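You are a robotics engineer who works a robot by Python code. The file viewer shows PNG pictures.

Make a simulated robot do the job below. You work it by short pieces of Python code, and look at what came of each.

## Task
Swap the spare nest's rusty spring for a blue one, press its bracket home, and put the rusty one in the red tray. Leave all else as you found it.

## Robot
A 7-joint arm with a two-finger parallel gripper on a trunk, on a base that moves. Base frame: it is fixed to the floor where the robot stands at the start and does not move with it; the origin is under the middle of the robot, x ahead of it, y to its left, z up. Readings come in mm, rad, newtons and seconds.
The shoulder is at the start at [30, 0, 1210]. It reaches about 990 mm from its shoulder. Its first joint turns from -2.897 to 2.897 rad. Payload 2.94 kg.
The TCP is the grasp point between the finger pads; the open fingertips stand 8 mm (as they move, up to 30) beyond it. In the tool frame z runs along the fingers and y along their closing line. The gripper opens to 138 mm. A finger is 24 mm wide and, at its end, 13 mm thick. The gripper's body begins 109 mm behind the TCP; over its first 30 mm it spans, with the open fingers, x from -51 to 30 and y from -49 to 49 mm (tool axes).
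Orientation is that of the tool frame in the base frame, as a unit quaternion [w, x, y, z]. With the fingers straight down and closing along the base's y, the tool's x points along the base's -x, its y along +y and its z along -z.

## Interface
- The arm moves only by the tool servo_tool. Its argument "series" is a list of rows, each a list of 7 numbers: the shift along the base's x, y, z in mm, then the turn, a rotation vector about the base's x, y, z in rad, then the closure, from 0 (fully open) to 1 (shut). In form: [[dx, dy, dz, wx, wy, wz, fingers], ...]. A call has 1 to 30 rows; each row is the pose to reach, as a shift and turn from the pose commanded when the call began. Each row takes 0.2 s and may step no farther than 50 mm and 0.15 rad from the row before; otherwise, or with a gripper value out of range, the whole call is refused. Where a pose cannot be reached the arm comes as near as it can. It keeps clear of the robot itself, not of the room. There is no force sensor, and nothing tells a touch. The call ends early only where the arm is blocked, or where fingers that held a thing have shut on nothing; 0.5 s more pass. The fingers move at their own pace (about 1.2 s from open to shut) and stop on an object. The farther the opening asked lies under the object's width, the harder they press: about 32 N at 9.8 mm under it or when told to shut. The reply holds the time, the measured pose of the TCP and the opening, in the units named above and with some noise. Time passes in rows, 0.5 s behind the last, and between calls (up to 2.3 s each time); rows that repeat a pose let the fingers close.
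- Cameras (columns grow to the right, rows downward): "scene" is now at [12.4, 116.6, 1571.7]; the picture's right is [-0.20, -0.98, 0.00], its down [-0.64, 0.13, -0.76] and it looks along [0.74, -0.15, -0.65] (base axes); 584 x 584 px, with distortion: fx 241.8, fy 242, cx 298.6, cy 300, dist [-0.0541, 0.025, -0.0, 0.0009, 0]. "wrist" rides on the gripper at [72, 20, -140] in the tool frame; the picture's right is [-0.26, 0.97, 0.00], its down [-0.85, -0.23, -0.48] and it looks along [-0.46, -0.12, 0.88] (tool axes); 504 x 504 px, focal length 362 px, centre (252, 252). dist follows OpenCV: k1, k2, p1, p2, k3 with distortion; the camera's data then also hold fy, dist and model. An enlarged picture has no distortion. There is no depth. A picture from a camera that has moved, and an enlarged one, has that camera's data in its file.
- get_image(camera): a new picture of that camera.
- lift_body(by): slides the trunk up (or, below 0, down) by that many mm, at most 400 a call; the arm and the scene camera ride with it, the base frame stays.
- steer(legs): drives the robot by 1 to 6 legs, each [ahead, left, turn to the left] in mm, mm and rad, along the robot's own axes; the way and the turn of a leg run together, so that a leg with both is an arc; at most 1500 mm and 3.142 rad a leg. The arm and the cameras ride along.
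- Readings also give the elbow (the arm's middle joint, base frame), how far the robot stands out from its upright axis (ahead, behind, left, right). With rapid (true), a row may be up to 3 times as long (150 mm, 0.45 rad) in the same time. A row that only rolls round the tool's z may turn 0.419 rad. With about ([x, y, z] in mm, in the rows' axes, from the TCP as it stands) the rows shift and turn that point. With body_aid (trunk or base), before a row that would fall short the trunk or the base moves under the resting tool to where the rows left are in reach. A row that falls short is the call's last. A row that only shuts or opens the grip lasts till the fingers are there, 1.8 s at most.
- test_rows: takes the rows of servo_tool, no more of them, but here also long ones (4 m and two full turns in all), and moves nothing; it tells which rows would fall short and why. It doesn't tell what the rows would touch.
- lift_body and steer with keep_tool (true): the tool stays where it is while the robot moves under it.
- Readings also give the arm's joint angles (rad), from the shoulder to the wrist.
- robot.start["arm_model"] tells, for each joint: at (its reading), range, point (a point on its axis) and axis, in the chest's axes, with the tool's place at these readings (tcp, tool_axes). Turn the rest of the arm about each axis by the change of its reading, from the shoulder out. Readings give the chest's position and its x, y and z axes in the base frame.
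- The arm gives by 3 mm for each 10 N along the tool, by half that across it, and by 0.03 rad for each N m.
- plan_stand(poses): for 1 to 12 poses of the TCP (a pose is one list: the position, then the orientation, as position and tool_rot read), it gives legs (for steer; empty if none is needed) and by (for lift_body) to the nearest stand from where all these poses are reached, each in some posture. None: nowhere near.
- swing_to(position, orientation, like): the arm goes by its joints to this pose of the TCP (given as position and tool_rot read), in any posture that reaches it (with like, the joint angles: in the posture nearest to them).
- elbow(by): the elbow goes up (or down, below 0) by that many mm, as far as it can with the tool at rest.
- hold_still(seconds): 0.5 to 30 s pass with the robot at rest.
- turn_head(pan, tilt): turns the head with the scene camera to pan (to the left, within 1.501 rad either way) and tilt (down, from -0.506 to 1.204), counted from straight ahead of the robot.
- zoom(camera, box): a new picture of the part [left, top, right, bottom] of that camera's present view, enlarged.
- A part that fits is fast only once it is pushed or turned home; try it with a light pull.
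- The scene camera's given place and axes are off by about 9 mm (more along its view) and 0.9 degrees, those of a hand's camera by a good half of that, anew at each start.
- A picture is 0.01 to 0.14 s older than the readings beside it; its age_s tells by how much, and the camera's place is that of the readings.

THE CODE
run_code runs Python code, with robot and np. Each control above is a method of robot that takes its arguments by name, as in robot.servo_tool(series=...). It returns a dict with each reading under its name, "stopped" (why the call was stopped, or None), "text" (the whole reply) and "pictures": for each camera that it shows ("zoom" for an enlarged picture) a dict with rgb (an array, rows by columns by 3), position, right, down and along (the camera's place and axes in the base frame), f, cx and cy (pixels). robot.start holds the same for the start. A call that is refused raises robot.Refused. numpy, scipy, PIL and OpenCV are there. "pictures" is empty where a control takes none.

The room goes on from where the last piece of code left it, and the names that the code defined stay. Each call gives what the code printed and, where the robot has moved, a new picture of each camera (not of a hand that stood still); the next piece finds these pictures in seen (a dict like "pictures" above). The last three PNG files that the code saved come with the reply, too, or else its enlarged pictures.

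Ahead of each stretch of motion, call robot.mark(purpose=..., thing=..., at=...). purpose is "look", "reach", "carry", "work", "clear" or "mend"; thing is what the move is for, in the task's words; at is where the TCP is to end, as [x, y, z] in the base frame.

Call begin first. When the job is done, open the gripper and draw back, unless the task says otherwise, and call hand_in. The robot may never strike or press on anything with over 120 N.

Request:
begin()

```text
The code runs in /workdir/runs/start0.
t: 0.0
position: [270.7, -227.7, 1164.5]
tool_rot: [0.0, -0.001, 1.0, 0.0]
finger_gap: 138.0
joint angles: [0.749, -0.077, -0.009, 2.138, -0.002, 1.079, -0.757]
elbow: [32.4, -3.2, 1573.6]
trunk travel left (down, up): [-430.0, 24.0]
robot x, y, heading: [-4.1, -1.6, 0.003]
stands out: [322.0, 283.0, 283.0, 321.0]
chest position: [-0.5, 0.4, 1209.8]
chest axes: [[1.0, 0.0, 0.0], [0.0, 1.0, 0.0], [0.0, 0.0, 1.0]]
head pan, tilt: [-0.197, 0.71]
at 0 s; pictures: scene, wrist
```

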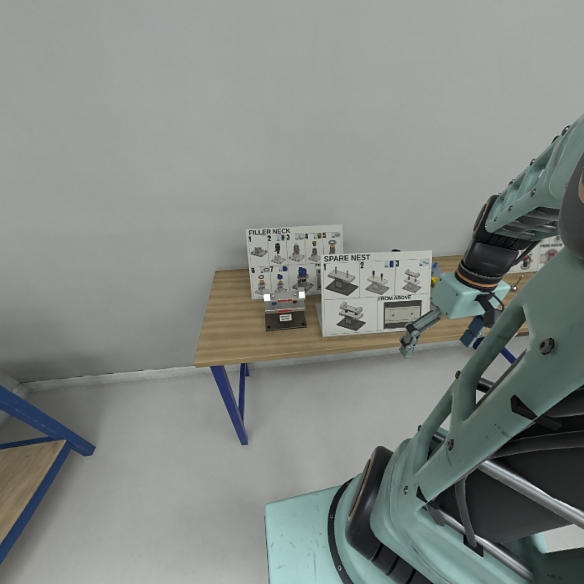

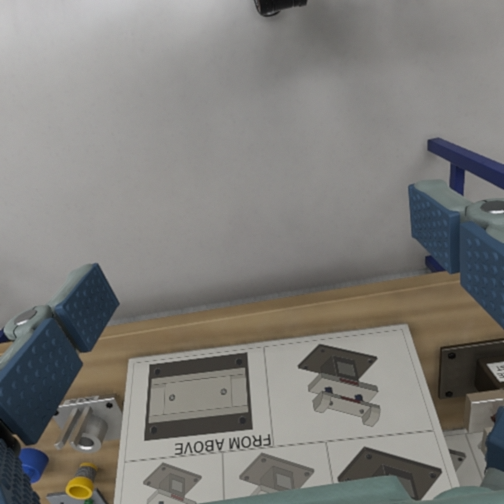

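```python
print(robot.start.keys())
print(robot.start['arm_model'])
from PIL import Image
def Z(cam,box,name=None):
    r=robot.zoom(camera=cam,box=box)
    p=r['pictures']['zoom']
    if name: Image.fromarray(p['rgb']).save(name)
    return p
z1=Z('scene',[315,240,435,345],'a.png')
z2=Z('scene',[255,280,315,340],'b.png')
z3=Z('scene',[240,215,350,315],'c.png')
print(z1['rgb'].shape,{k:v for k,v in z1.items() if k!='rgb'})
```

```text
dict_keys(['stopped', 'text', 't', 'position', 'tool_rot', 'finger_gap', 'joint angles', 'elbow', 'trunk travel left (down, up)', 'robot x, y, heading', 'stands out', 'chest position', 'chest axes', 'head pan, tilt', 'pictures', 'arm_model'])
{'at': [0.74944, -0.0761, -0.00855, 2.13838, -0.00087, 1.07931, -0.75765], 'range': [[-2.86234, 2.86234], [-1.46608, 2.05949], [-2.56563, 2.56563], [0.03491, 2.56563], [-2.86234, 2.86234], [-2.00713, 2.00713], [-3.00197, 3.00197]], 'point': [[30.0, 0.0, -140.0], [30.0, 0.0, 0.0], [24.0, 5.6, 107.7], [34.7, -4.8, 361.6], [118.2, -83.8, 338.9], [270.6, -227.9, 226.5], [270.6, -227.9, 156.5]], 'axis': [[0.0, 0.0, -1.0], [0.6812, 0.7321, 0.0], [-0.0557, 0.0518, 0.9971], [0.6874, 0.7263, 0.0006], [0.6405, -0.6058, -0.4719], [0.6871, 0.7266, -0.0002], [-0.0001, -0.0001, -1.0]], 'slides': [False, False, False, False, False, False, False], 'tcp': [270.6, -228.0, -45.5], 'tool_axes': [[-1.0, -0.0001, 0.0001], [-0.0001, 1.0, -0.0001], [-0.0001, -0.0001, -1.0]]}
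(584, 584, 3) {'position': array([  12.4,  116.6, 1571.7]), 'right': array([-0.1954, -0.9807,  0.    ]), 'down': array([-0.6393,  0.1274, -0.7584]), 'along': array([ 0.7437, -0.1482, -0.6518]), 'f': 1155.6, 'cx': -78.4, 'cy': 328.4, 'age_s': 0.034}
at 0 s; pictures: a.png, b.png, c.png
```

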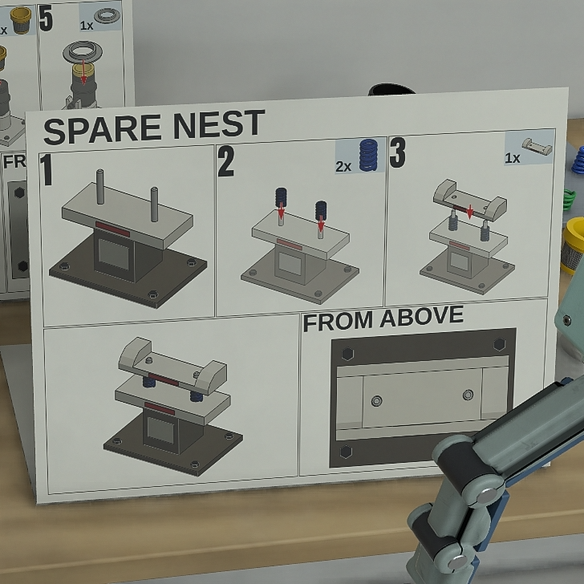

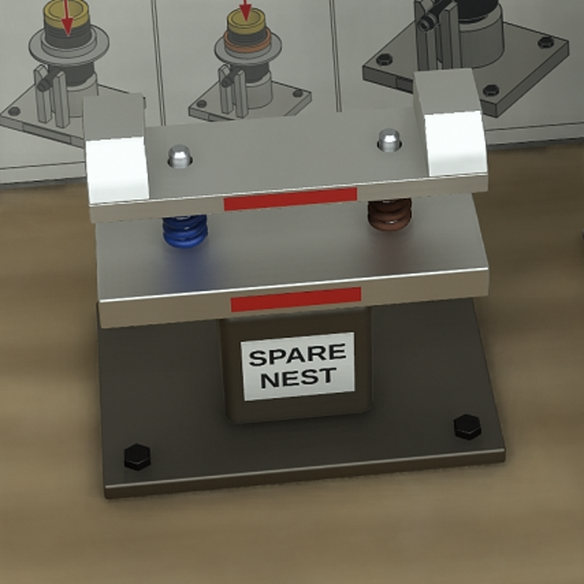

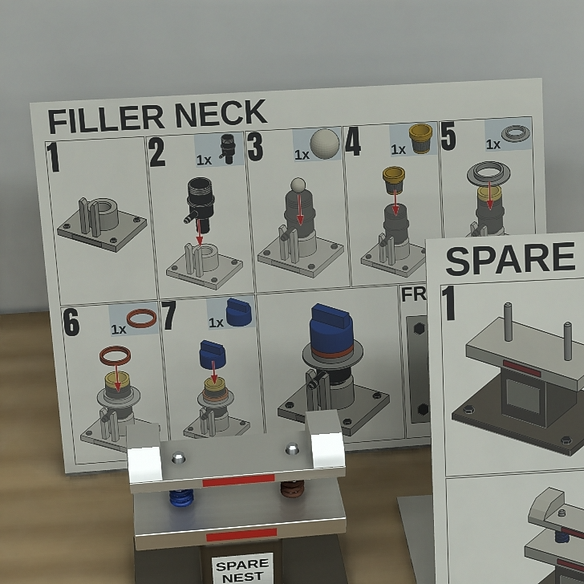

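```python
z1=Z('scene',[400,225,500,325],'a.png')
z2=Z('scene',[484,215,584,315],'b.png')
z3=Z('wrist',[0,354,150,504],'c.png')
print({k:v for k,v in robot.start['pictures']['wrist'].items() if k!='rgb'})
print({k:v for k,v in robot.start['pictures']['scene'].items() if k!='rgb'})
```

```text
{'position': array([ 196.7, -209.1, 1305.3]), 'right': array([2.633e-01, 9.647e-01, 4.000e-04]), 'down': array([ 0.8493, -0.232 ,  0.4742]), 'along': array([ 0.4576, -0.1245, -0.8804]), 'f': 362.1, 'cx': 252.0, 'cy': 252.0, 'age_s': 0.04}
{'position': array([  12.4,  116.6, 1571.7]), 'right': array([-0.1954, -0.9807,  0.    ]), 'down': array([-0.6393,  0.1274, -0.7584]), 'along': array([ 0.7437, -0.1482, -0.6518]), 'f': 241.8, 'cx': 298.6, 'cy': 300.0, 'fy': 242.0, 'dist': array([-0.0541,  0.025 , -0.    ,  0.0009,  0.    ]), 'model': 'radial', 'age_s': 0.034}
at 0 s; pictures: a.png, b.png, c.png
```

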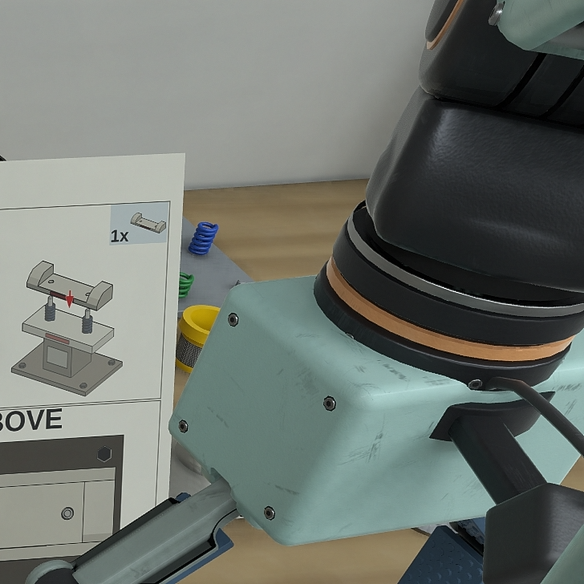

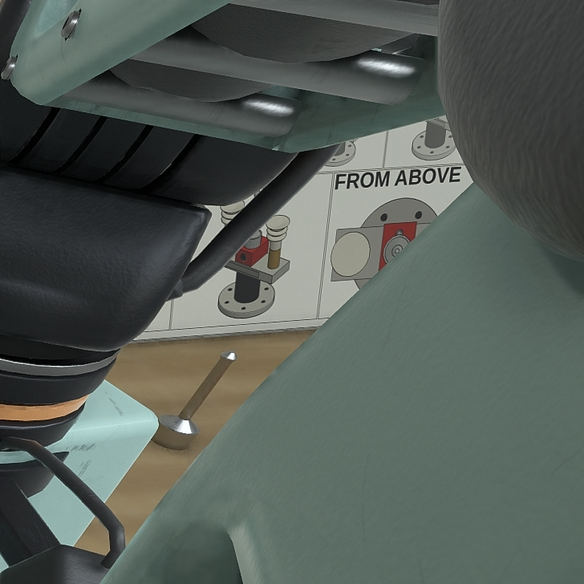

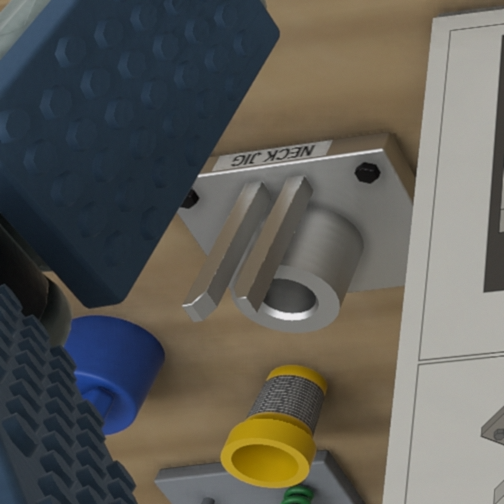

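```python
import cv2
from scipy.spatial.transform import Rotation as R
def ray(p,u,v):
    f=p['f']; fy=p.get('fy',f)
    if 'dist' in p and p['dist'] is not None:
        K=np.array([[f,0,p['cx']],[0,fy,p['cy']],[0,0,1]],float)
        x,y=cv2.undistortPoints(np.array([[[u,v]]],float),K,np.array(p['dist'],float))[0,0]
    else:
        x=(u-p['cx'])/f; y=(v-p['cy'])/fy
    d=x*np.array(p['right'])+y*np.array(p['down'])+np.array(p['along'])
    return np.array(p['position'],float),d/np.linalg.norm(d)
def onz(p,u,v,z):
    o,d=ray(p,u,v); return o+d*(z-o[2])/d[2]
def tri(*rs):
    A=np.zeros((3,3));b=np.zeros(3)
    for o,d in rs:
        M=np.eye(3)-np.outer(d,d);A+=M;b+=M@o
    X=np.linalg.solve(A,b)
    return X,[float(np.linalg.norm(np.cross(X-o,d))) for o,d in rs]
def proj(p,X):
    X=np.array(X,float)-p['position']
    x=X@p['right'];y=X@p['down'];z=X@p['along']
    x=x/z;y=y/z
    if 'dist' in p:
        k1,k2,p1,p2,k3=p['dist'];r2=x*x+y*y
        s=1+k1*r2+k2*r2*r2+k3*r2**3
        x,y=x*s+2*p1*x*y+p2*(r2+2*x*x),y*s+p1*(r2+2*y*y)+2*p2*x*y
    return np.array([x*p['f']+p['cx'],y*p.get('fy',p['f'])+p['cy']]).T
np.set_printoptions(precision=3,suppress=True)
S0=robot.start['pictures']['scene'];W0=robot.start['pictures']['wrist']
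zn=Z('scene',[255,280,315,340])
zw=Z('wrist',[404,320,504,420],'a.png')
zc=Z('scene',[315,240,435,345])
print(tri(ray(zc,37,503),ray(W0,408,324)))
print(tri(ray(zc,330,467),ray(W0,247,353)))
print(tri(ray(zn,467,425),ray(W0,451,355)))
```

```text
(array([568.389, -83.697, 901.97 ]), [5.909210670362382, 5.909210670362423])
(array([ 550.362, -312.682,  913.24 ]), [6.3132207473502, 6.313220747350095])
(array([643.358, -26.529, 903.375]), [5.720747630659115, 5.72074763065927])
at 0 s; pictures: a.png
```

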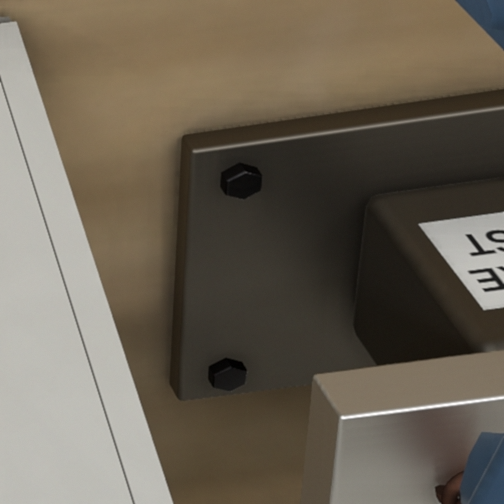

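```python
for uv in [(195,361),(400,341),(216,271),(440,256)]:
    print(onz(S0,*uv,895))
robot.mark(purpose='look',thing='red tray and blue spring',at=[270.7,-227.7,1164.5])
r=robot.turn_head(pan=-0.85,tilt=0.65)
print(r['text'])
```

```text
[544.903 364.909 895.   ]
[ 490.087 -352.189  895.   ]
[1085.169  326.817  895.   ]
[ 998.747 -881.011  895.   ]
t: 1.4
position: [270.7, -227.7, 1164.5]
tool_rot: [0.0, -0.001, 1.0, 0.0]
finger_gap: 138.0
joint angles: [0.749, -0.077, -0.009, 2.138, -0.002, 1.079, -0.757]
elbow: [32.4, -3.2, 1573.6]
trunk travel left (down, up): [-430.0, 24.0]
robot x, y, heading: [-4.1, -1.6, 0.003]
stands out: [322.0, 283.0, 283.0, 321.0]
chest position: [-0.5, 0.4, 1209.8]
chest axes: [[1.0, 0.0, 0.0], [0.0, 1.0, 0.0], [0.0, 0.0, 1.0]]
head pan, tilt: [-0.848, 0.649]
at 1 s; pictures: scene, wrist
```

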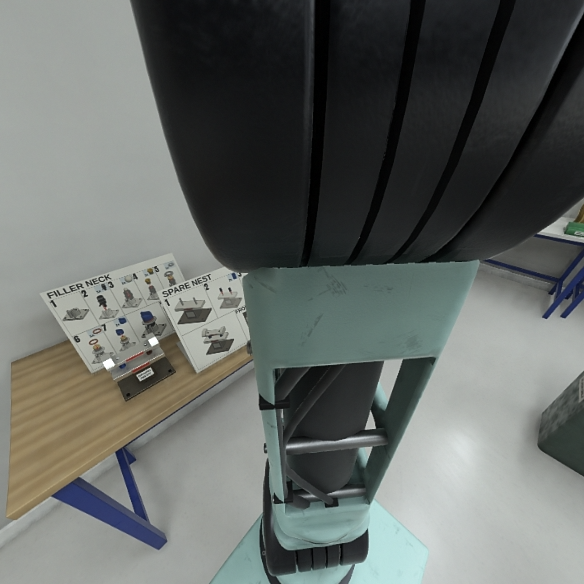

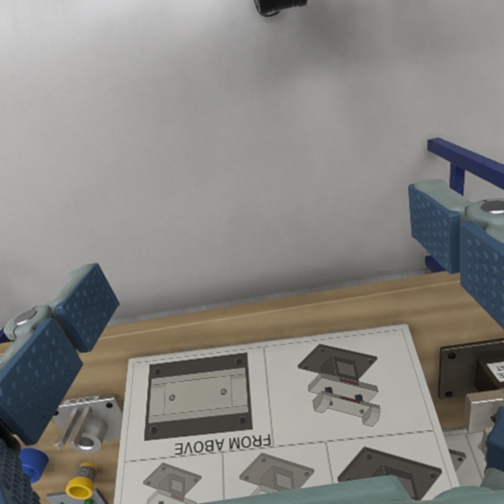

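```python
S1=seen['scene']
print({k:v for k,v in S1.items() if k!='rgb'})
zn1=Z('scene',[95,322,185,412],'a.png')
z=Z('scene',[484,170,584,270],'b.png')
z=Z('scene',[384,290,424,330])
```

```text
{'position': array([ -15.9,   62.2, 1577.5]), 'right': array([-0.75 , -0.661,  0.   ]), 'down': array([-0.399,  0.454, -0.797]), 'along': array([ 0.527, -0.598, -0.604]), 'f': 241.8, 'cx': 298.6, 'cy': 300.0, 'fy': 242.0, 'dist': array([-0.054,  0.025, -0.   ,  0.001,  0.   ]), 'model': 'radial', 'age_s': 0.04}
at 1 s; pictures: a.png, b.png
```

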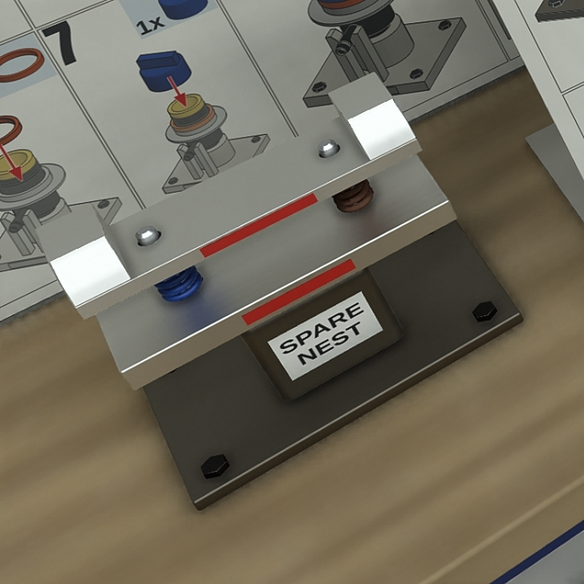

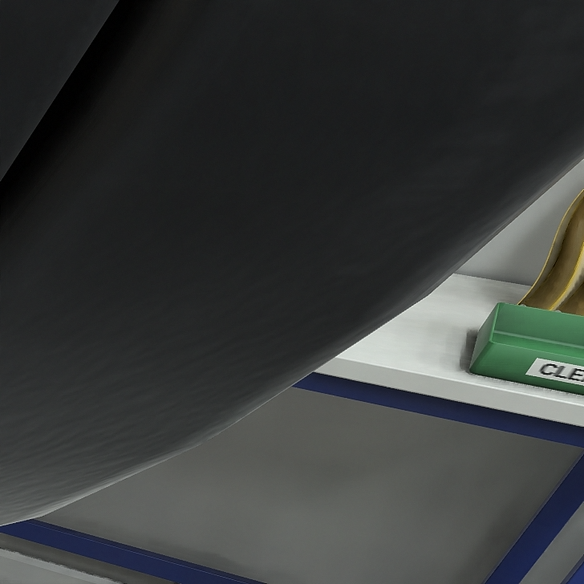

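```python
print('bolt FR',tri(ray(zn,467,425),ray(zw,241,184),ray(zn1,484,309)))
print('plate corner FR top',tri(ray(zn,505,449),ray(zw,194,152),ray(zn1,522,314)))
print('platform FR top',tri(ray(zn,488,267),ray(zw,340,417),ray(zn1,449,200)))
print('platform FR bot',tri(ray(zn,486,295),ray(zw,315,376),ray(zn1,457,218)))
for n,a,b in [('bolt FR',(467,425),(484,309)),('bolt FL',(137,455),(214,464)),('pinL',(180,153),(147,235)),('pinR',(389,137),(328,146)),('platFR',(488,267),(449,200)),('platFL',(100,301),(123,373)),('brFL',(89,205),(76,304)),('brFR',(487,172),(417,137))]:
    print(n,tri(ray(zn,*a),ray(zn1,*b)))
```

```text
bolt FR (array([643.825, -24.894, 902.408]), [5.305618285021921, 8.542468990296046, 4.00895810872969])
plate corner FR top (array([628.972, -37.204, 900.355]), [4.4026303228685295, 8.94844372609209, 4.977801732061897])
platform FR top (array([651.742, -34.601, 976.648]), [4.160407852385173, 7.454095045497169, 3.7169366218676085])
platform FR bot (array([651.76 , -34.076, 962.973]), [4.669418665092601, 8.075477068959023, 3.8154673338365264])
bolt FR (array([602.624, -17.105, 939.688]), [0.5984013484598589, 0.5984013484598728])
bolt FL (array([596.461, 104.724, 955.634]), [0.6931789374948195, 0.6931789374948197])
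pinL (array([ 644.036,   77.203, 1052.032]), [0.38657325148089594, 0.38657325148102756])
pinR (array([ 655.13 ,    1.492, 1038.568]), [0.6764533087439543, 0.6764533087438742])
platFR (array([622.877, -28.431, 998.456]), [0.2976427410975107, 0.29764274109765193])
platFL (array([ 615.127,  110.946, 1014.536]), [0.40566797244419467, 0.40566797244412844])
brFL (array([ 628.551,  110.206, 1048.354]), [1.484462297850878, 1.4844622978508828])
brFR (array([ 636.689,  -30.553, 1032.047]), [0.6275769131367862, 0.6275769131367321])
at 1 s; pictures: none, as the robot has not moved
```

```python
print('blue spring',onz(S0,400+203*100/584,225+245*100/584,915))
print('green spring',tri(ray(S0,400+184*100/584,225+280*100/584),ray(W0,297*150/504,354+495*150/504)))
print('yellow top',tri(ray(S0,400+202*100/584,225+317*100/584),ray(W0,268*150/504,354+462*150/504)))
print('filler card bottom L',onz(S0,252,303,895), 'R~',onz(S0,320,295,895))
print('spare card bottom L',onz(zc,37,503,895),'R',onz(zc,552,465,895), onz(W0,408,324,895), onz(W0,130,358,895))
for x in [600,650,700]:
    o,d=ray(zc,27,112); print('card top L',o+d*(x-o[0])/d[0])
for x in [850,900,950]:
    o,d=ray(S0,246,229); print('filler card top L',o+d*(x-o[0])/d[0])
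print(tri(ray(zc,27,112),ray(S1,159,292)))
print(tri(ray(zc,297,315),ray(W0,281,446)))
```

```text
blue spring [ 878.122 -755.515  915.   ]
green spring (array([ 811.454, -686.448,  934.442]), [2.852089813496191, 2.852089813496045])
yellow top (array([ 742.903, -652.953,  954.066]), [7.820592192854251, 7.820592192853858])
filler card bottom L [804.013 160.465 895.   ] R~ [ 799.19  -136.203  895.   ]
spare card bottom L [566.55  -83.734 895.   ] R [ 524.899 -493.184  895.   ] [582.971 -81.207 895.   ] [ 538.29  -495.337  895.   ]
card top L [ 600.     -65.119 1217.456]
card top L [ 650.     -80.581 1187.312]
card top L [ 700.     -96.044 1157.169]
filler card top L [ 850.     141.644 1204.481]
filler card top L [ 900.     143.139 1182.56 ]
filler card top L [ 950.     144.634 1160.639]
(array([ 774.198, -118.99 , 1112.435]), [0.0020294380824358396, 0.002029438082342162])
(array([ 594.927, -280.625, 1032.871]), [4.866883585337682, 4.866883585337938])
at 1 s; pictures: none, as the robot has not moved
```

```python
def Rq(q): return R.from_quat([q[1],q[2],q[3],q[0]])
def qR(r):
    x,y,z,w=r.as_quat(); return [w,x,y,z]
DOWN=Rq([0,0,1,0])
def yawR(a): return R.from_rotvec([0,0,a])*DOWN
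last=r
def show(r):
    print({k:r[k] for k in ['stopped','t','position','tool_rot','finger_gap','joint angles','robot x, y, heading','chest position','elbow']})
def clo(gap): return float(np.clip(1-gap/138.,0,1))
robot.mark(purpose='reach',thing="spare nest's bracket",at=[690,35,1030])
r=robot.turn_head(pan=-0.2,tilt=0.75)
r=robot.steer(legs=[[140,0,0]]); last=r; show(r)
```

```text
{'stopped': None, 't': 4.5, 'position': [410.7, -227.5, 1164.3], 'tool_rot': [0.0, -0.001, 1.0, 0.0], 'finger_gap': 138.0, 'joint angles': [0.749, -0.077, -0.009, 2.138, -0.002, 1.079, -0.757], 'robot x, y, heading': [139.6, -2.1, 0.002], 'chest position': [140.1, -0.4, 1210.1], 'elbow': [173.6, -5.1, 1571.8]}
at 4 s; pictures: scene, wrist
```

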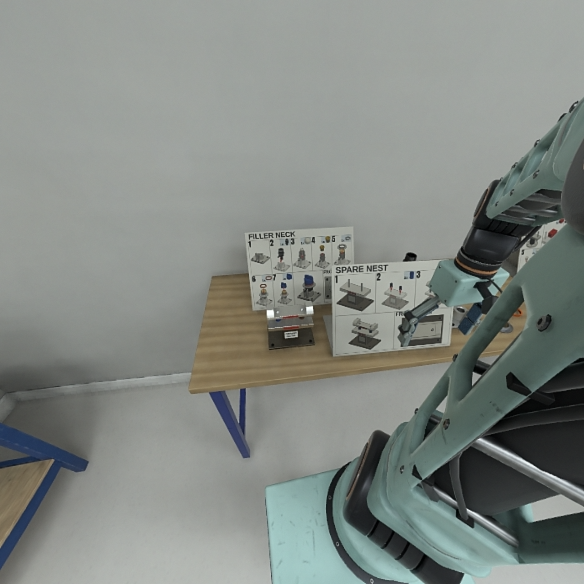

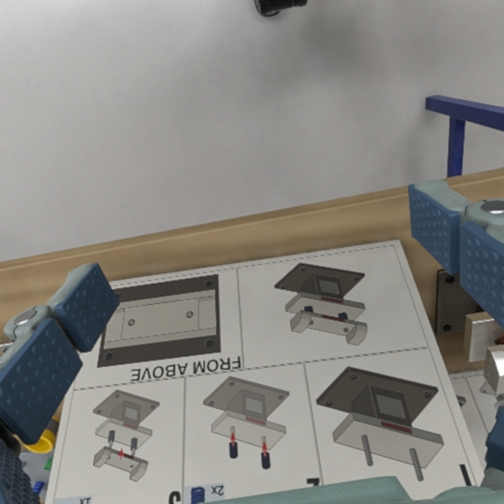

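```python
S2=seen['scene'];W2=seen['wrist']
zn2=Z('scene',[260,295,320,355],'a.png')
zw2=Z('wrist',[0,420,84,504],'b.png')
z=Z('scene',[440,200,584,344],'c.png')
zw2n=Z('wrist',[384,260,504,380])
```

```text
at 4 s; pictures: a.png, b.png, c.png
```

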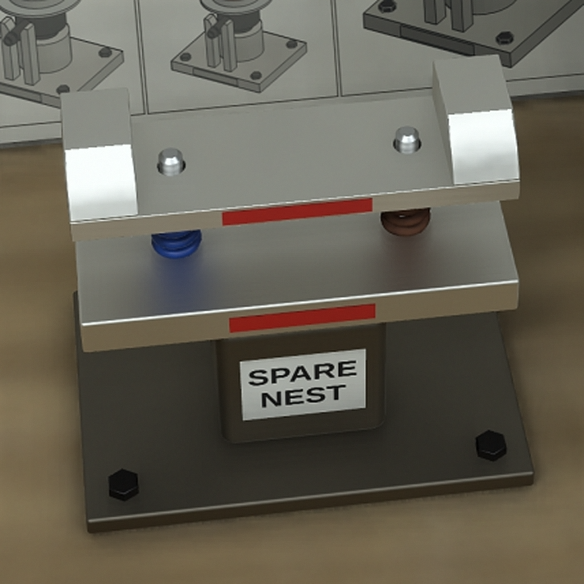

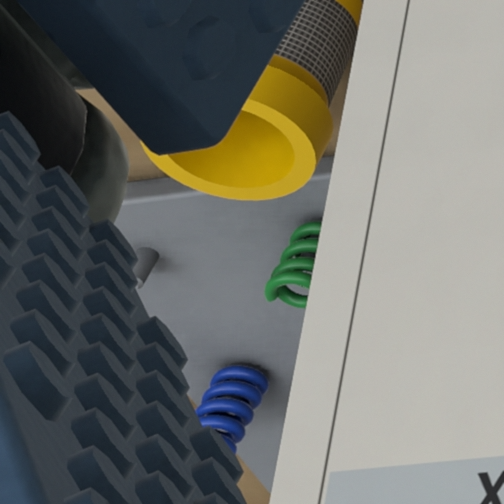

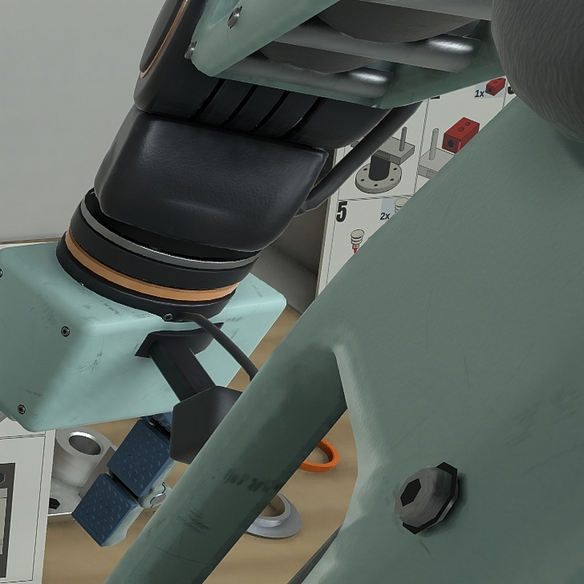

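```python
for n,a,b in [('bolt FR',(467,425),(490,443)),('bolt FL',(137,455),(123,483)),('pinL',(180,151),(171,156)),('pinR',(389,135),(406,134)),('platFR',(488,267),(519,281)),('platFL',(100,301),(81,324)),('brFL',(89,205),(70,222)),('brFR',(487,172),(519,179))]:
    print(n,tri(ray(zn,*a),ray(zn2,*b)))
print('card top L',tri(ray(zc,27,112),ray(S2,331.5,264.5)))
print('filler top L',tri(ray(S0,245.7,232.5),ray(S2,245,232)))
print('card corner',tri(ray(W0,408,324),ray(W2,398.5,239.5)))
print('blue',tri(ray(S0,400+200*100/584,225+250*100/584),ray(zw2,243,380)))
cmdP=np.array([410.7,-227.5,1164.3]); cmdR=Rq(last['tool_rot']); cmdC=0.0
from scipy.interpolate import CubicSpline, PchipInterpolator
def path(pts,Rend=None,c=None,step=40,wstep=0.13,n=None,cend=1.0):
    """smooth path through pts (absolute), eased"""
    P=np.vstack([cmdP]+[np.array(p,float) for p in pts])
    s=np.r_[0,np.cumsum(np.linalg.norm(np.diff(P,axis=0),axis=1)+1e-6)]
    f=PchipInterpolator(s,P) if len(P)>2 else (lambda t: P[0]+(P[1]-P[0])*t/s[-1])
    Rend=Rend if Rend is not None else cmdR
    w=(Rend*cmdR.inv()).as_rotvec()
    c=cmdC if c is None else c
    if n is None: n=int(max(1,np.ceil(1.25*s[-1]/step),np.ceil(1.25*np.linalg.norm(w)/wstep)))
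    t=np.arange(1,n+1)/n
    u=0.55*t+0.45*(3*t*t-2*t**3)
    return [list(np.r_[f(x*s[-1])-cmdP,w*x,cmdC+(c-cmdC)*min(1,x/cend)].astype(float)) for x in u],P[-1],Rend,c
def go(pts,Rend=None,c=None,**k):
    global cmdP,cmdR,cmdC,last
    aid=k.pop('body_aid',None)
    rows,P,Re,c=path(pts,Rend,c,**k)
    r=robot.servo_tool(series=rows,**({'body_aid':aid} if aid else {}))
    last=r
    if r['stopped']: 
        print('STOPPED',r['text']); cmdP=np.array(r['position']);cmdR=Rq(r['tool_rot']);cmdC=c
    else: cmdP,cmdR,cmdC=P,Re,c
    show(r); return r
rows,_,_,_=path([[490,-40,1170],[600,45,1160]],yawR(-np.pi/2-0.07),clo(85))
print(len(rows),robot.test_rows(series=rows)['text'])
```

```text
bolt FR (array([661.322, -30.535, 875.966]), [0.23418749816825993, 0.2341874981682083])
bolt FL (array([668.678, 103.347, 878.388]), [0.14220210721471202, 0.14220210721471882])
pinL (array([712.585,  72.797, 996.097]), [0.1542963815232402, 0.15429638152326913])
pinR (array([708.293,  -8.119, 994.594]), [0.19044168468411363, 0.1904416846842043])
platFR (array([668.14 , -39.573, 955.649]), [0.4408606776009531, 0.4408606776009881])
platFL (array([683.724, 110.447, 950.533]), [0.021299267709907095, 0.021299267709871932])
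brFL (array([694.402, 109.775, 990.366]), [0.22751442892114493, 0.2275144289211611])
brFR (array([681.329, -41.364, 992.708]), [0.37943332891859155, 0.3794333289185346])
card top L (array([ 768.259, -118.116, 1116.591]), [1.1188751095496998, 1.118875109549786])
filler top L (array([1431.363,  162.593,  927.327]), [1.251010895742176, 1.2510108957421833])
card corner (array([590.586, -79.978, 886.567]), [1.3366405976056466, 1.3366405976056555])
blue (array([ 542.088, -412.473, 1167.726]), [2.851847022822355, 2.851847022822283])
16 every row is in reach
at 4 s; pictures: scene, wrist
```

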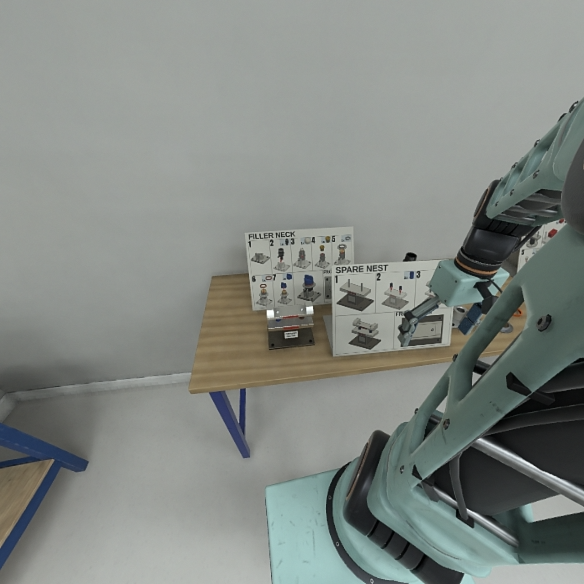

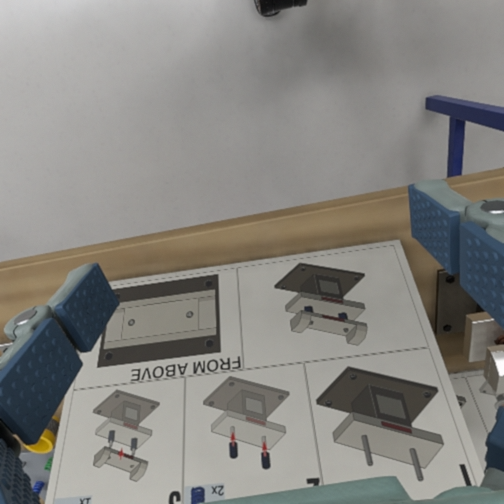

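```python
robot.mark(purpose='reach',thing="spare nest's bracket",at=[705,35,1015])
r=go([[500,-40,1165],[630,35,1130]],yawR(-np.pi/2-0.075),clo(80))
```

```text
{'stopped': None, 't': 10.0, 'position': [630.2, 35.4, 1130.0], 'tool_rot': [0.002, 0.733, 0.68, 0.002], 'finger_gap': 79.2, 'joint angles': [-0.504, 0.333, -0.522, 1.785, 0.187, 1.066, 1.562], 'robot x, y, heading': [139.5, -0.3, -0.003], 'chest position': [140.3, -0.4, 1209.9], 'elbow': [308.6, 57.5, 1540.9]}
at 10 s; pictures: scene, wrist
```

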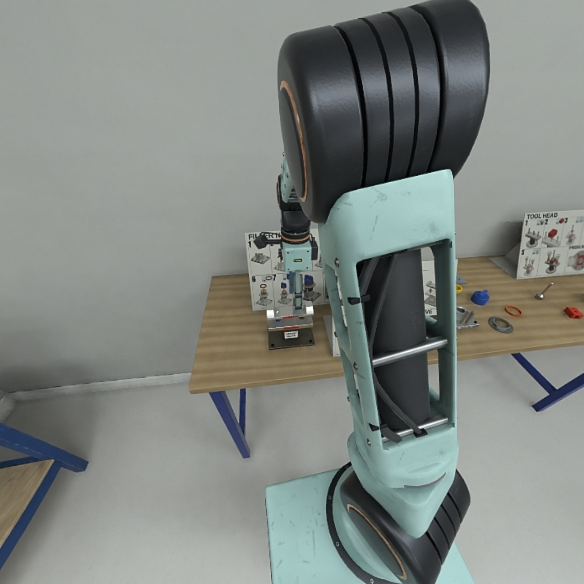

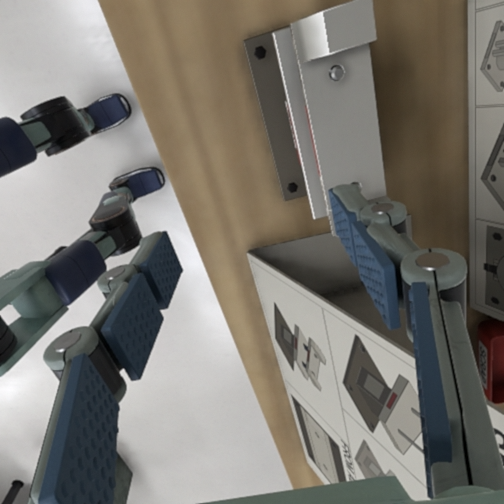

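```python
S3=seen['scene'];W3=seen['wrist']
z3=Z('wrist',[220,0,440,220],'a.png')
z3b=Z('wrist',[0,60,220,280],'b.png')
z3c=Z('wrist',[404,310,504,410],'c.png')
print({k:v for k,v in W3.items() if k!='rgb'})
for uv in [(110,110),(145,180),(0,150),(0,330)]:
    print([onz(W3,*uv,z) for z in (0,400,800)])
print(onz(W3,490,360,900))
```

```text
{'position': array([ 655.5,  104.8, 1270.2]), 'right': array([ 0.942, -0.335,  0.003]), 'down': array([-0.296, -0.829,  0.475]), 'along': array([-0.156, -0.448, -0.88 ]), 'f': 362.1, 'cx': 252.0, 'cy': 252.0, 'age_s': 0.015}
[array([167.97 , 114.334,   0.   ]), array([321.498, 111.332, 400.   ]), array([475.027, 108.329, 800.   ])]
[array([ 166.003, -135.518,    0.   ]), array([320.151, -59.839, 400.   ]), array([474.299,  15.84 , 800.   ])]
[array([-255.396,  127.507,    0.   ]), array([ 31.455, 120.357, 400.   ]), array([318.306, 113.206, 800.   ])]
[array([-770.552, -536.397,    0.   ]), array([-321.472, -334.477,  400.   ]), array([ 127.607, -132.557,  800.   ])]
[ 843.774 -355.393  900.   ]
at 10 s; pictures: a.png, b.png, c.png
```

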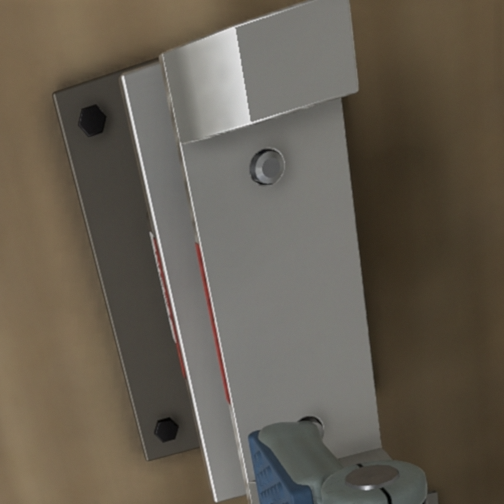

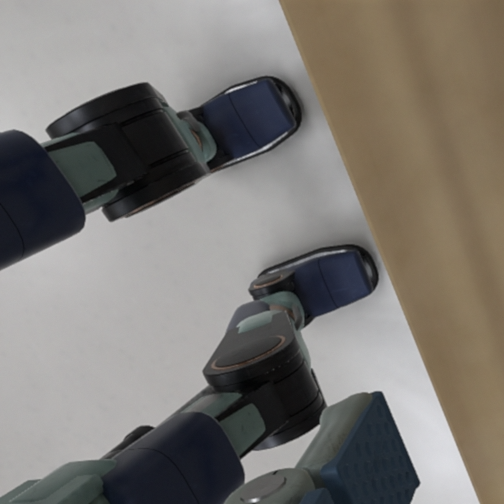

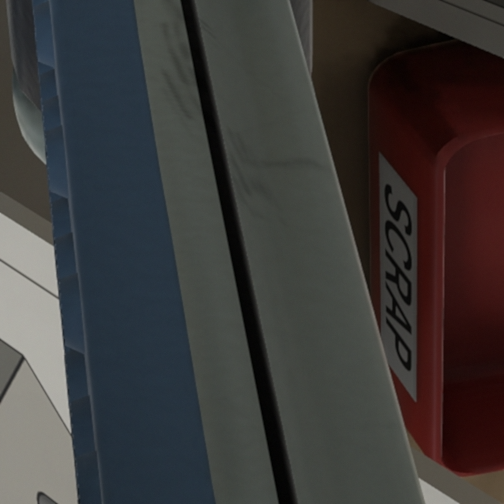

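```python
print('pinL',tri(ray(z3,270,167),ray(zn2,171,153),ray(zn,180,149)))
print('boltFR',tri(ray(z3,167,430),ray(zw,241,184)))
print('boltFL',tri(ray(z3,92,120),ray(zn2,123,481)))
r=go([[703,33,1070]])
```

```text
pinL (array([ 707.097,   74.216, 1002.1  ]), [2.2593255083838586, 1.4571343571843054, 1.0541650301340701])
boltFR (array([656.439, -24.382, 902.431]), [0.11506360724180108, 0.11506360724171584])
boltFL (array([664.964, 104.197, 884.533]), [0.9820988922998767, 0.9820988922998861])
{'stopped': None, 't': 11.0, 'position': [704.3, 30.8, 1071.1], 'tool_rot': [0.0, 0.734, 0.679, 0.0], 'finger_gap': 79.2, 'joint angles': [-0.391, 0.597, -0.468, 1.573, 0.297, 1.045, 1.489], 'robot x, y, heading': [139.5, -0.3, -0.003], 'chest position': [140.1, -0.4, 1209.9], 'elbow': [390.0, 72.0, 1489.0]}
at 11 s; pictures: scene, wrist
```

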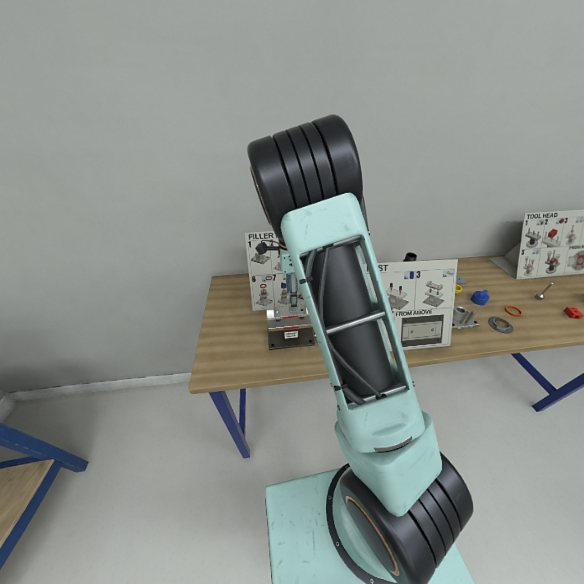

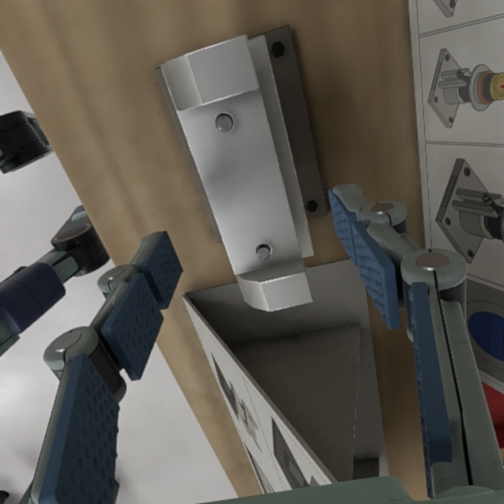

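```python
S4=seen['scene'];W4=seen['wrist'];r4=last
z4=Z('wrist',[150,15,310,175],'a.png')
z4b=Z('wrist',[200,170,360,330],'b.png')
z4c=Z('scene',[260,285,325,350],'c.png')
for p in (W4,z4,z4b): print({k:v for k,v in p.items() if k!='rgb'})
```

```text
{'position': array([ 730. ,  101.9, 1211.8]), 'right': array([ 0.943, -0.334,  0.002]), 'down': array([-0.294, -0.828,  0.476]), 'along': array([-0.158, -0.45 , -0.879]), 'f': 362.1, 'cx': 252.0, 'cy': 252.0, 'age_s': 0.028}
{'position': array([ 730. ,  101.9, 1211.8]), 'right': array([ 0.943, -0.334,  0.002]), 'down': array([-0.294, -0.828,  0.476]), 'along': array([-0.158, -0.45 , -0.879]), 'f': 1140.5, 'cx': 321.3, 'cy': 746.5, 'age_s': 0.028}
{'position': array([ 730. ,  101.9, 1211.8]), 'right': array([ 0.943, -0.334,  0.002]), 'down': array([-0.294, -0.828,  0.476]), 'along': array([-0.158, -0.45 , -0.879]), 'f': 1140.5, 'cx': 163.8, 'cy': 258.3, 'age_s': 0.028}
at 11 s; pictures: a.png, b.png, c.png
```

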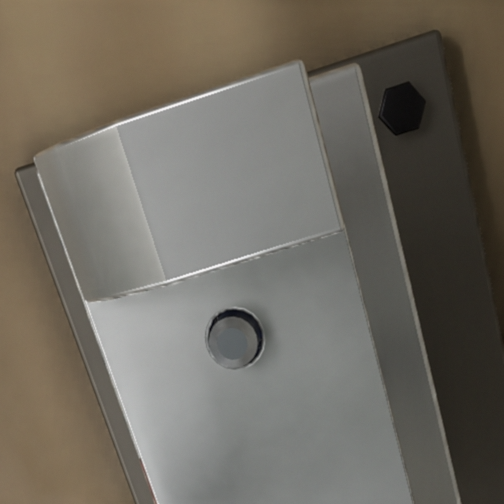

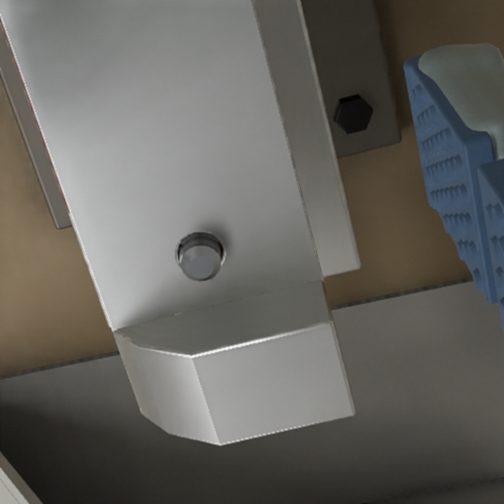

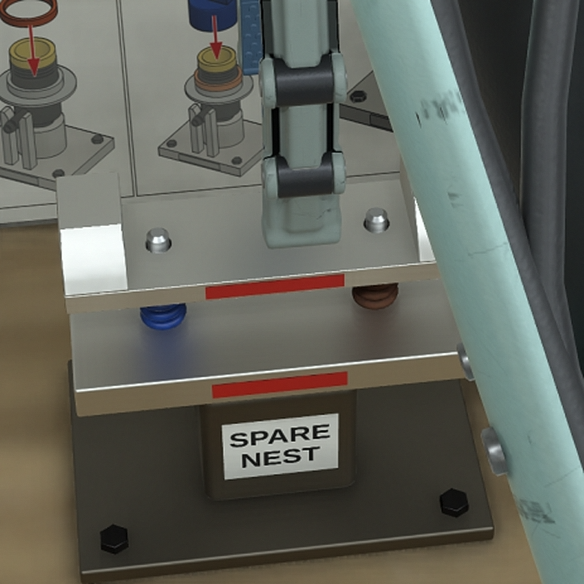

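```python
for n,a,b in [('pinL',(270,168),(233,341)),('ridge in',(250,123),(164,282)),('ridge out',(236,29),(117,125)),('back in',(358,91),(342,228)),('cham in',(183,143),(86,301)),('cham out',(162,56),(37,157)),('base FL',(54,93),(16,170))]:
    print(n,tri(ray(z3,*a),ray(z4,*b)))
print('bolt BR',tri(ray(z4b,354,114),ray(zw,227,377)))
zfL=Z('wrist',[116,216,200,300],'a.png')
zfR=Z('wrist',[310,170,394,254],'b.png')
def intool(p,r):
    Rt=Rq(r['tool_rot']).inv()
    q=dict(p); q['position']=Rt.apply(p['position']-np.array(r['position']))
    for k in ('right','down','along'): q[k]=Rt.apply(p[k])
    return q
Wt=intool(W4,r4); print({k:v for k,v in Wt.items() if k!='rgb'})
def ony(p,u,v,y):
    o,d=ray(p,u,v); return o+d*(y-o[1])/d[1]
def onx(p,u,v,x):
    o,d=ray(p,u,v); return o+d*(x-o[0])/d[0]
for uv in [(165,232),(183,268),(329,189),(335,228)]:
    print(onz(Wt,*uv,24.5))
```

```text
pinL (array([ 705.58 ,   76.879, 1008.579]), [0.037450840355121306, 0.037450840355107304])
ridge in (array([ 700.401,   90.371, 1022.463]), [0.15524525746724932, 0.15524525746724024])
ridge out (array([ 702.234,  112.028, 1021.483]), [0.1572181852787456, 0.1572181852786932])
back in (array([ 728.824,   88.143, 1021.054]), [0.022424949107972672, 0.022424949108012276])
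cham in (array([ 684.308,   90.993, 1006.508]), [0.1131486661802805, 0.11314866618027757])
cham out (array([ 685.197,  113.289, 1002.098]), [0.11125858654967877, 0.11125858654966082])
base FL (array([653.681, 119.129, 884.402]), [0.15044468106283912, 0.1504446810627642])
bolt BR (array([741.8  , -29.687, 902.008]), [0.604364418252687, 0.6043644182525956])
{'position': array([  72.883,   20.096, -140.7  ]), 'right': array([-0.26 ,  0.966, -0.002]), 'down': array([-0.849, -0.229, -0.476]), 'along': array([-0.461, -0.122,  0.879]), 'f': 362.1, 'cx': 252.0, 'cy': 252.0, 'age_s': 0.028}
[  8.813 -42.209  24.5  ]
[-13.454 -40.799  24.5  ]
[ 9.637 41.218 24.5  ]
[-11.303  40.835  24.5  ]
at 11 s; pictures: a.png, b.png
```

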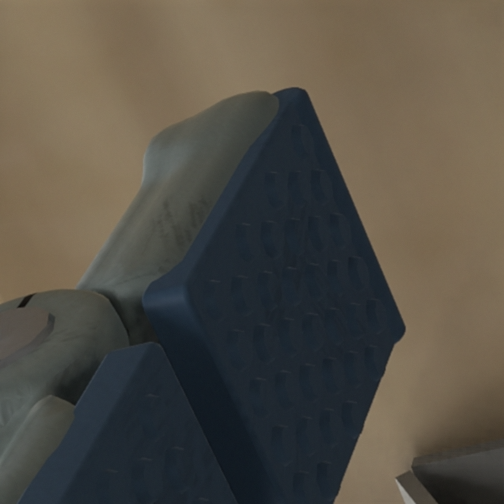

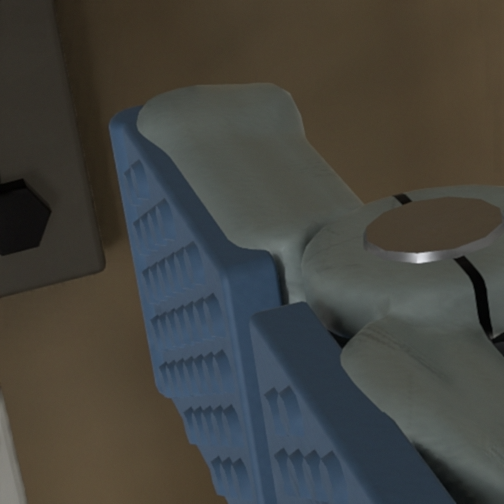

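```python
for i in range(3):
    g=robot.get_image(camera='wrist'); print(g['text'][:300]); print(g['pictures']['wrist']['position'])
print(intool(W0,robot.start)['position'])
def crop(p,c,h,name,s=4):
    im=p['rgb']; x0=max(0,int(c[0]-h));y0=max(0,int(c[1]-h))
    a=cv2.resize(im[y0:y0+2*h,x0:x0+2*h],None,fx=s,fy=s,interpolation=cv2.INTER_CUBIC)
    Image.fromarray(a).save(name); print(name,'origin',x0,y0,'scale',s)
Image.fromarray(zw2n['rgb']).save('a.png')
zs4=Z('scene',[240,225,330,315],'b.png')
z4d=Z('wrist',[170,250,254,334],'c.png')
```

```text
taken
[ 730.   101.9 1211.8]
taken
[ 730.   101.9 1211.8]
taken
[ 730.   101.9 1211.8]
[  73.963   18.748 -140.8  ]
at 11 s; pictures: a.png, b.png, c.png
```

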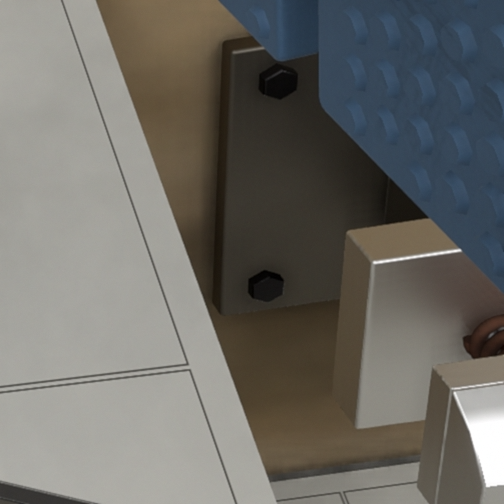

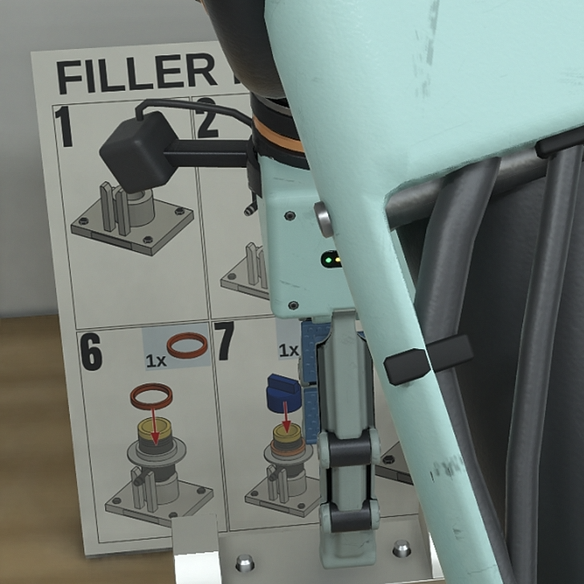

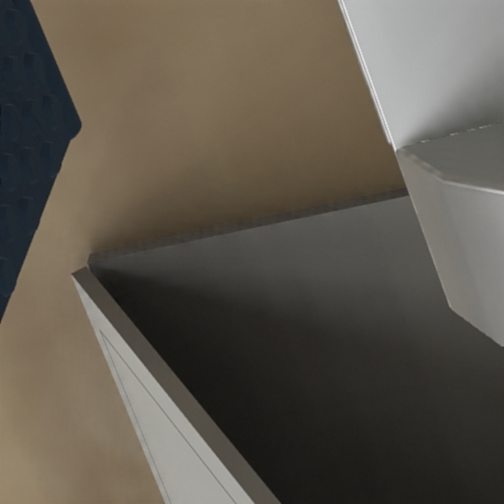

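```python
from scipy.optimize import least_squares
names=dict(X=703,Y=36,yaw=-0.075,Lb=78,Wb=55,zb=888,zb0=880,a=43,b=66,zbolt=893,Lp=75,Wp=35,zp=968,zp0=955,Lk=75,Wk=23,zk=1003,zk0=993,Li=53,zt=1021,xr=-6,d=40,zpin=1008)
def model(m):
    P={}
    for fb,su in (('F',-1),('B',1)):
        for lr,sv in (('L',1),('R',-1)):
            k=fb+lr
            P['bolt'+k]=(su*m['a'],sv*m['b'],m['zbolt'])
            P['base'+k]=(su*m['Wb'],sv*m['Lb'],m['zb']);P['base0'+k]=(su*m['Wb'],sv*m['Lb'],m['zb0'])
            P['pl'+k]=(su*m['Wp'],sv*m['Lp'],m['zp']);P['pl0'+k]=(su*m['Wp'],sv*m['Lp'],m['zp0'])
            P['br'+k]=(su*m['Wk'],sv*m['Lk'],m['zk']);P['br0'+k]=(su*m['Wk'],sv*m['Lk'],m['zk0'])
            P['bri'+k]=(su*m['Wk'],sv*m['Li'],m['zk'])
    for lr,sv in (('L',1),('R',-1)):
        P['ro'+lr]=(m['xr'],sv*m['Lk'],m['zt']);P['ri'+lr]=(m['xr'],sv*m['Li'],m['zt'])
        P['bo'+lr]=(m['Wk'],sv*m['Lk'],m['zt']);P['bi'+lr]=(m['Wk'],sv*m['Li'],m['zt'])
        P['pin'+lr]=(0,sv*m['d'],m['zpin'])
    Rz=R.from_rotvec([0,0,m['yaw']])
    return {k:Rz.apply(v)+[m['X'],m['Y'],0] for k,v in P.items()}
OBS=[('s','S0',zn,dict(boltFR=(467,423),boltFL=(137,453),baseFL=(105,487),baseFR=(505,449),base0FL=(106,499),plFL=(100,301),plFR=(488,267),pl0FL=(102,327),pl0FR=(486,294),brFL=(89,205),brFR=(487,172),br0FL=(91,223),br0FR=(487,190),roL=(86,141),riL=(144,136),riR=(423,114),roR=(481,110),boL=(83,95),biL=(144,91),biR=(414,71),boR=(472,68),pinL=(180,149),pinR=(389,133))),
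('s','S2',zn2,dict(boltFR=(490,442),boltFL=(123,482),baseFL=(87,521),baseFR=(534,472),base0FL=(88,533),plFL=(81,324),plFR=(519,281),pl0FL=(84,351),pl0FR=(517,308),brFL=(70,222),brFR=(519,179),br0FL=(73,241),br0FR=(518,198),roL=(65,149),riL=(132,143),riR=(446,114),roR=(512,108),boL=(61,93),biL=(128,88),biR=(433,60),boR=(500,54),pinL=(171,154),pinR=(406,132))),
('w','W0',zw,dict(boltFR=(241,184),boltBR=(227,377),baseFR=(194,152),baseBR=(181,399),plFR=(340,417),pl0FR=(315,376),base0FR=(183,136))),
('w','W2',zw2n,dict(boltFR=(279,83),boltBR=(266,287),baseFR=(232,53),plFR=(372,263),pl0FR=(347,232),plBR=(358,428),br0FR=(434,366),brFR=(452,390),base0FR=(223,42))),
('w','W3',z3,dict(boltFL=(92,120),boltFR=(166,430),baseFL=(54,93),baseFR=(146,460),plFL=(122,76),plFR=(216,500),riL=(250,123),roL=(236,29),biL=(358,91),pinL=(270,168))),
('w','W4',z4,dict(pinL=(233,341),riL=(164,282),roL=(117,125),biL=(342,228),boL=(302,61),baseFL=(16,170),baseBL=(439,31),boltBL=(403,108),plBL=(359,64),brFL=(36,157))),
('w','W4',z4b,dict(pinR=(201,262),boltBR=(354,114),baseBR=(399,142),baseFR=(57,229),plBR=(359,269),riR=(192,356),roR=(220,444),biR=(332,321),boR=(354,414),briFR=(113,330),briBR=(322,280),brFR=(141,412)))]
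def corr(p,e):
    q=dict(p); M=np.array([p['right'],p['down'],p['along']]).T
    q['position']=p['position']+M@e[3:6]
    M2=M@R.from_rotvec(e[:3]).as_matrix()
    q['right'],q['down'],q['along']=M2.T
    return q
def fit(OBS,extra=None):
    views=sorted(set(o[1] for o in OBS)); nk=len(names)
    def unpack(x): return dict(zip(names,x[:nk])),{'w':x[nk:nk+6],'s':x[nk+6:nk+12]},{v:x[nk+12+6*i:nk+18+6*i] for i,v in enumerate(views)}
    def res(x,verbose=False):
        m,E,V=unpack(x);P=model(m);out=[]
        for c,v,p,ob in OBS:
            q=corr(p,E[c]+V[v])
            for k,uv in ob.items():
                e=(proj(q,P[k])-uv); out+=list(e/1.2)
                if verbose and np.abs(e).max()>2.5: print(v,k,e)
        out+=list(E['w']/np.r_[[.006]*3,[3]*3])+list(E['s']/np.r_[[.01]*3,[6]*3])
        for v in views: out+=list(V[v]/np.r_[[.001]*3,[.4]*3])
        if extra: out+=list(extra(m,E))
        return np.array(out)
    x0=np.r_[list(names.values()),np.zeros(12+6*len(views))]
    s=least_squares(res,x0,x_scale='jac',loss='soft_l1');res(s.x,True)
    sd=np.sqrt(np.diag(np.linalg.inv(s.jac.T@s.jac)))
    m,E,V=unpack(s.x)
    print({k:(round(v,3),round(d,2)) for (k,v),d in zip(m.items(),sd)});print(E,sd[nk:nk+6],s.cost)
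    return m,E,V
m,E,V=fit(OBS)
Wt=intool(corr(W4,E['w']),r4);print(Wt['position'])
for p,uv,y in [(zfL,(303,87),-39.6),(zfL,(407,333),-39.6),(zfR,(108,118),39.6),(zfR,(157,392),39.6)]:
    q=intool(corr(p,E['w']),r4); print(ony(q,*uv,y),onz(q,*uv,22))
```

```text
S0 biL [-2.595  0.34 ]
W4 riL [ 4.002 -0.022]
{'X': (np.float64(703.668), np.float64(1.25)), 'Y': (np.float64(40.264), np.float64(1.49)), 'yaw': (np.float64(-0.065), np.float64(0.0)), 'Lb': (np.float64(79.456), np.float64(0.43)), 'Wb': (np.float64(54.381), np.float64(0.31)), 'zb': (np.float64(890.916), np.float64(3.56)), 'zb0': (np.float64(883.983), np.float64(3.57)), 'a': (np.float64(42.126), np.float64(0.28)), 'b': (np.float64(66.167), np.float64(0.37)), 'zbolt': (np.float64(894.282), np.float64(3.55)), 'Lp': (np.float64(74.581), np.float64(0.41)), 'Wp': (np.float64(31.568), np.float64(0.22)), 'zp': (np.float64(968.262), np.float64(3.34)), 'zp0': (np.float64(954.55), np.float64(3.38)), 'Lk': (np.float64(74.498), np.float64(0.41)), 'Wk': (np.float64(22.124), np.float64(0.15)), 'zk': (np.float64(1008.213), np.float64(3.23)), 'zk0': (np.float64(999.324), np.float64(3.26)), 'Li': (np.float64(52.472), np.float64(0.3)), 'zt': (np.float64(1025.073), np.float64(3.19)), 'xr': (np.float64(-5.488), np.float64(0.14)), 'd': (np.float64(39.921), np.float64(0.28)), 'zpin': (np.float64(1012.982), np.float64(3.23))}
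{'w': array([ 0.009, -0.006, -0.003,  1.263, -0.847, -0.455]), 's': array([  0.012,   0.004,  -0.004, -10.723,   3.246,  -2.943])} [0.001 0.002 0.003 1.463 2.179 2.597] 45.66083221340327
[  73.483   21.565 -140.698]
[ 12.514 -39.6    22.633] [ 12.75  -39.363  22.   ]
[-12.217 -39.6    22.97 ] [-11.71  -39.238  22.   ]
[17.437 39.6    9.754] [12.876 41.068 22.   ]
[-4.955 39.6    9.537] [-11.462  41.096  22.   ]
at 11 s; pictures: none, as the robot has not moved
```

```python
q=intool(corr(zs4,E['s']+V['S2']),r4)
print(ony(q,305,443,39.6))
q2=corr(z4c,E['s']+V['S2']);P=model(m)
print(proj(q2,P['pinL']),proj(q2,P['pinR']),proj(q2,P['boltFL']),'obs (158,234) (376,213) (114,537)')
print(S2['position'],S4['position'],S2['along'],S4['along'])
print(ony(intool(q2,r4),302,247,-52.6))
z=Z('scene',[280,280,315,315],'a.png')
print(P['pinL'],P['pinR'])
```

```text
[13.892 39.6   20.926]
[157.358 233.255] [375.62  213.063] [113.313 536.206] obs (158,234) (376,213) (114,537)
[ 151.1  116.5 1567.9] [ 150.9  116.4 1567.7] [ 0.716 -0.147 -0.682] [ 0.717 -0.147 -0.682]
[  1.94  -52.6    19.963]
[ 706.277   80.099 1012.982] [ 701.059    0.429 1012.982]
at 11 s; pictures: a.png
```

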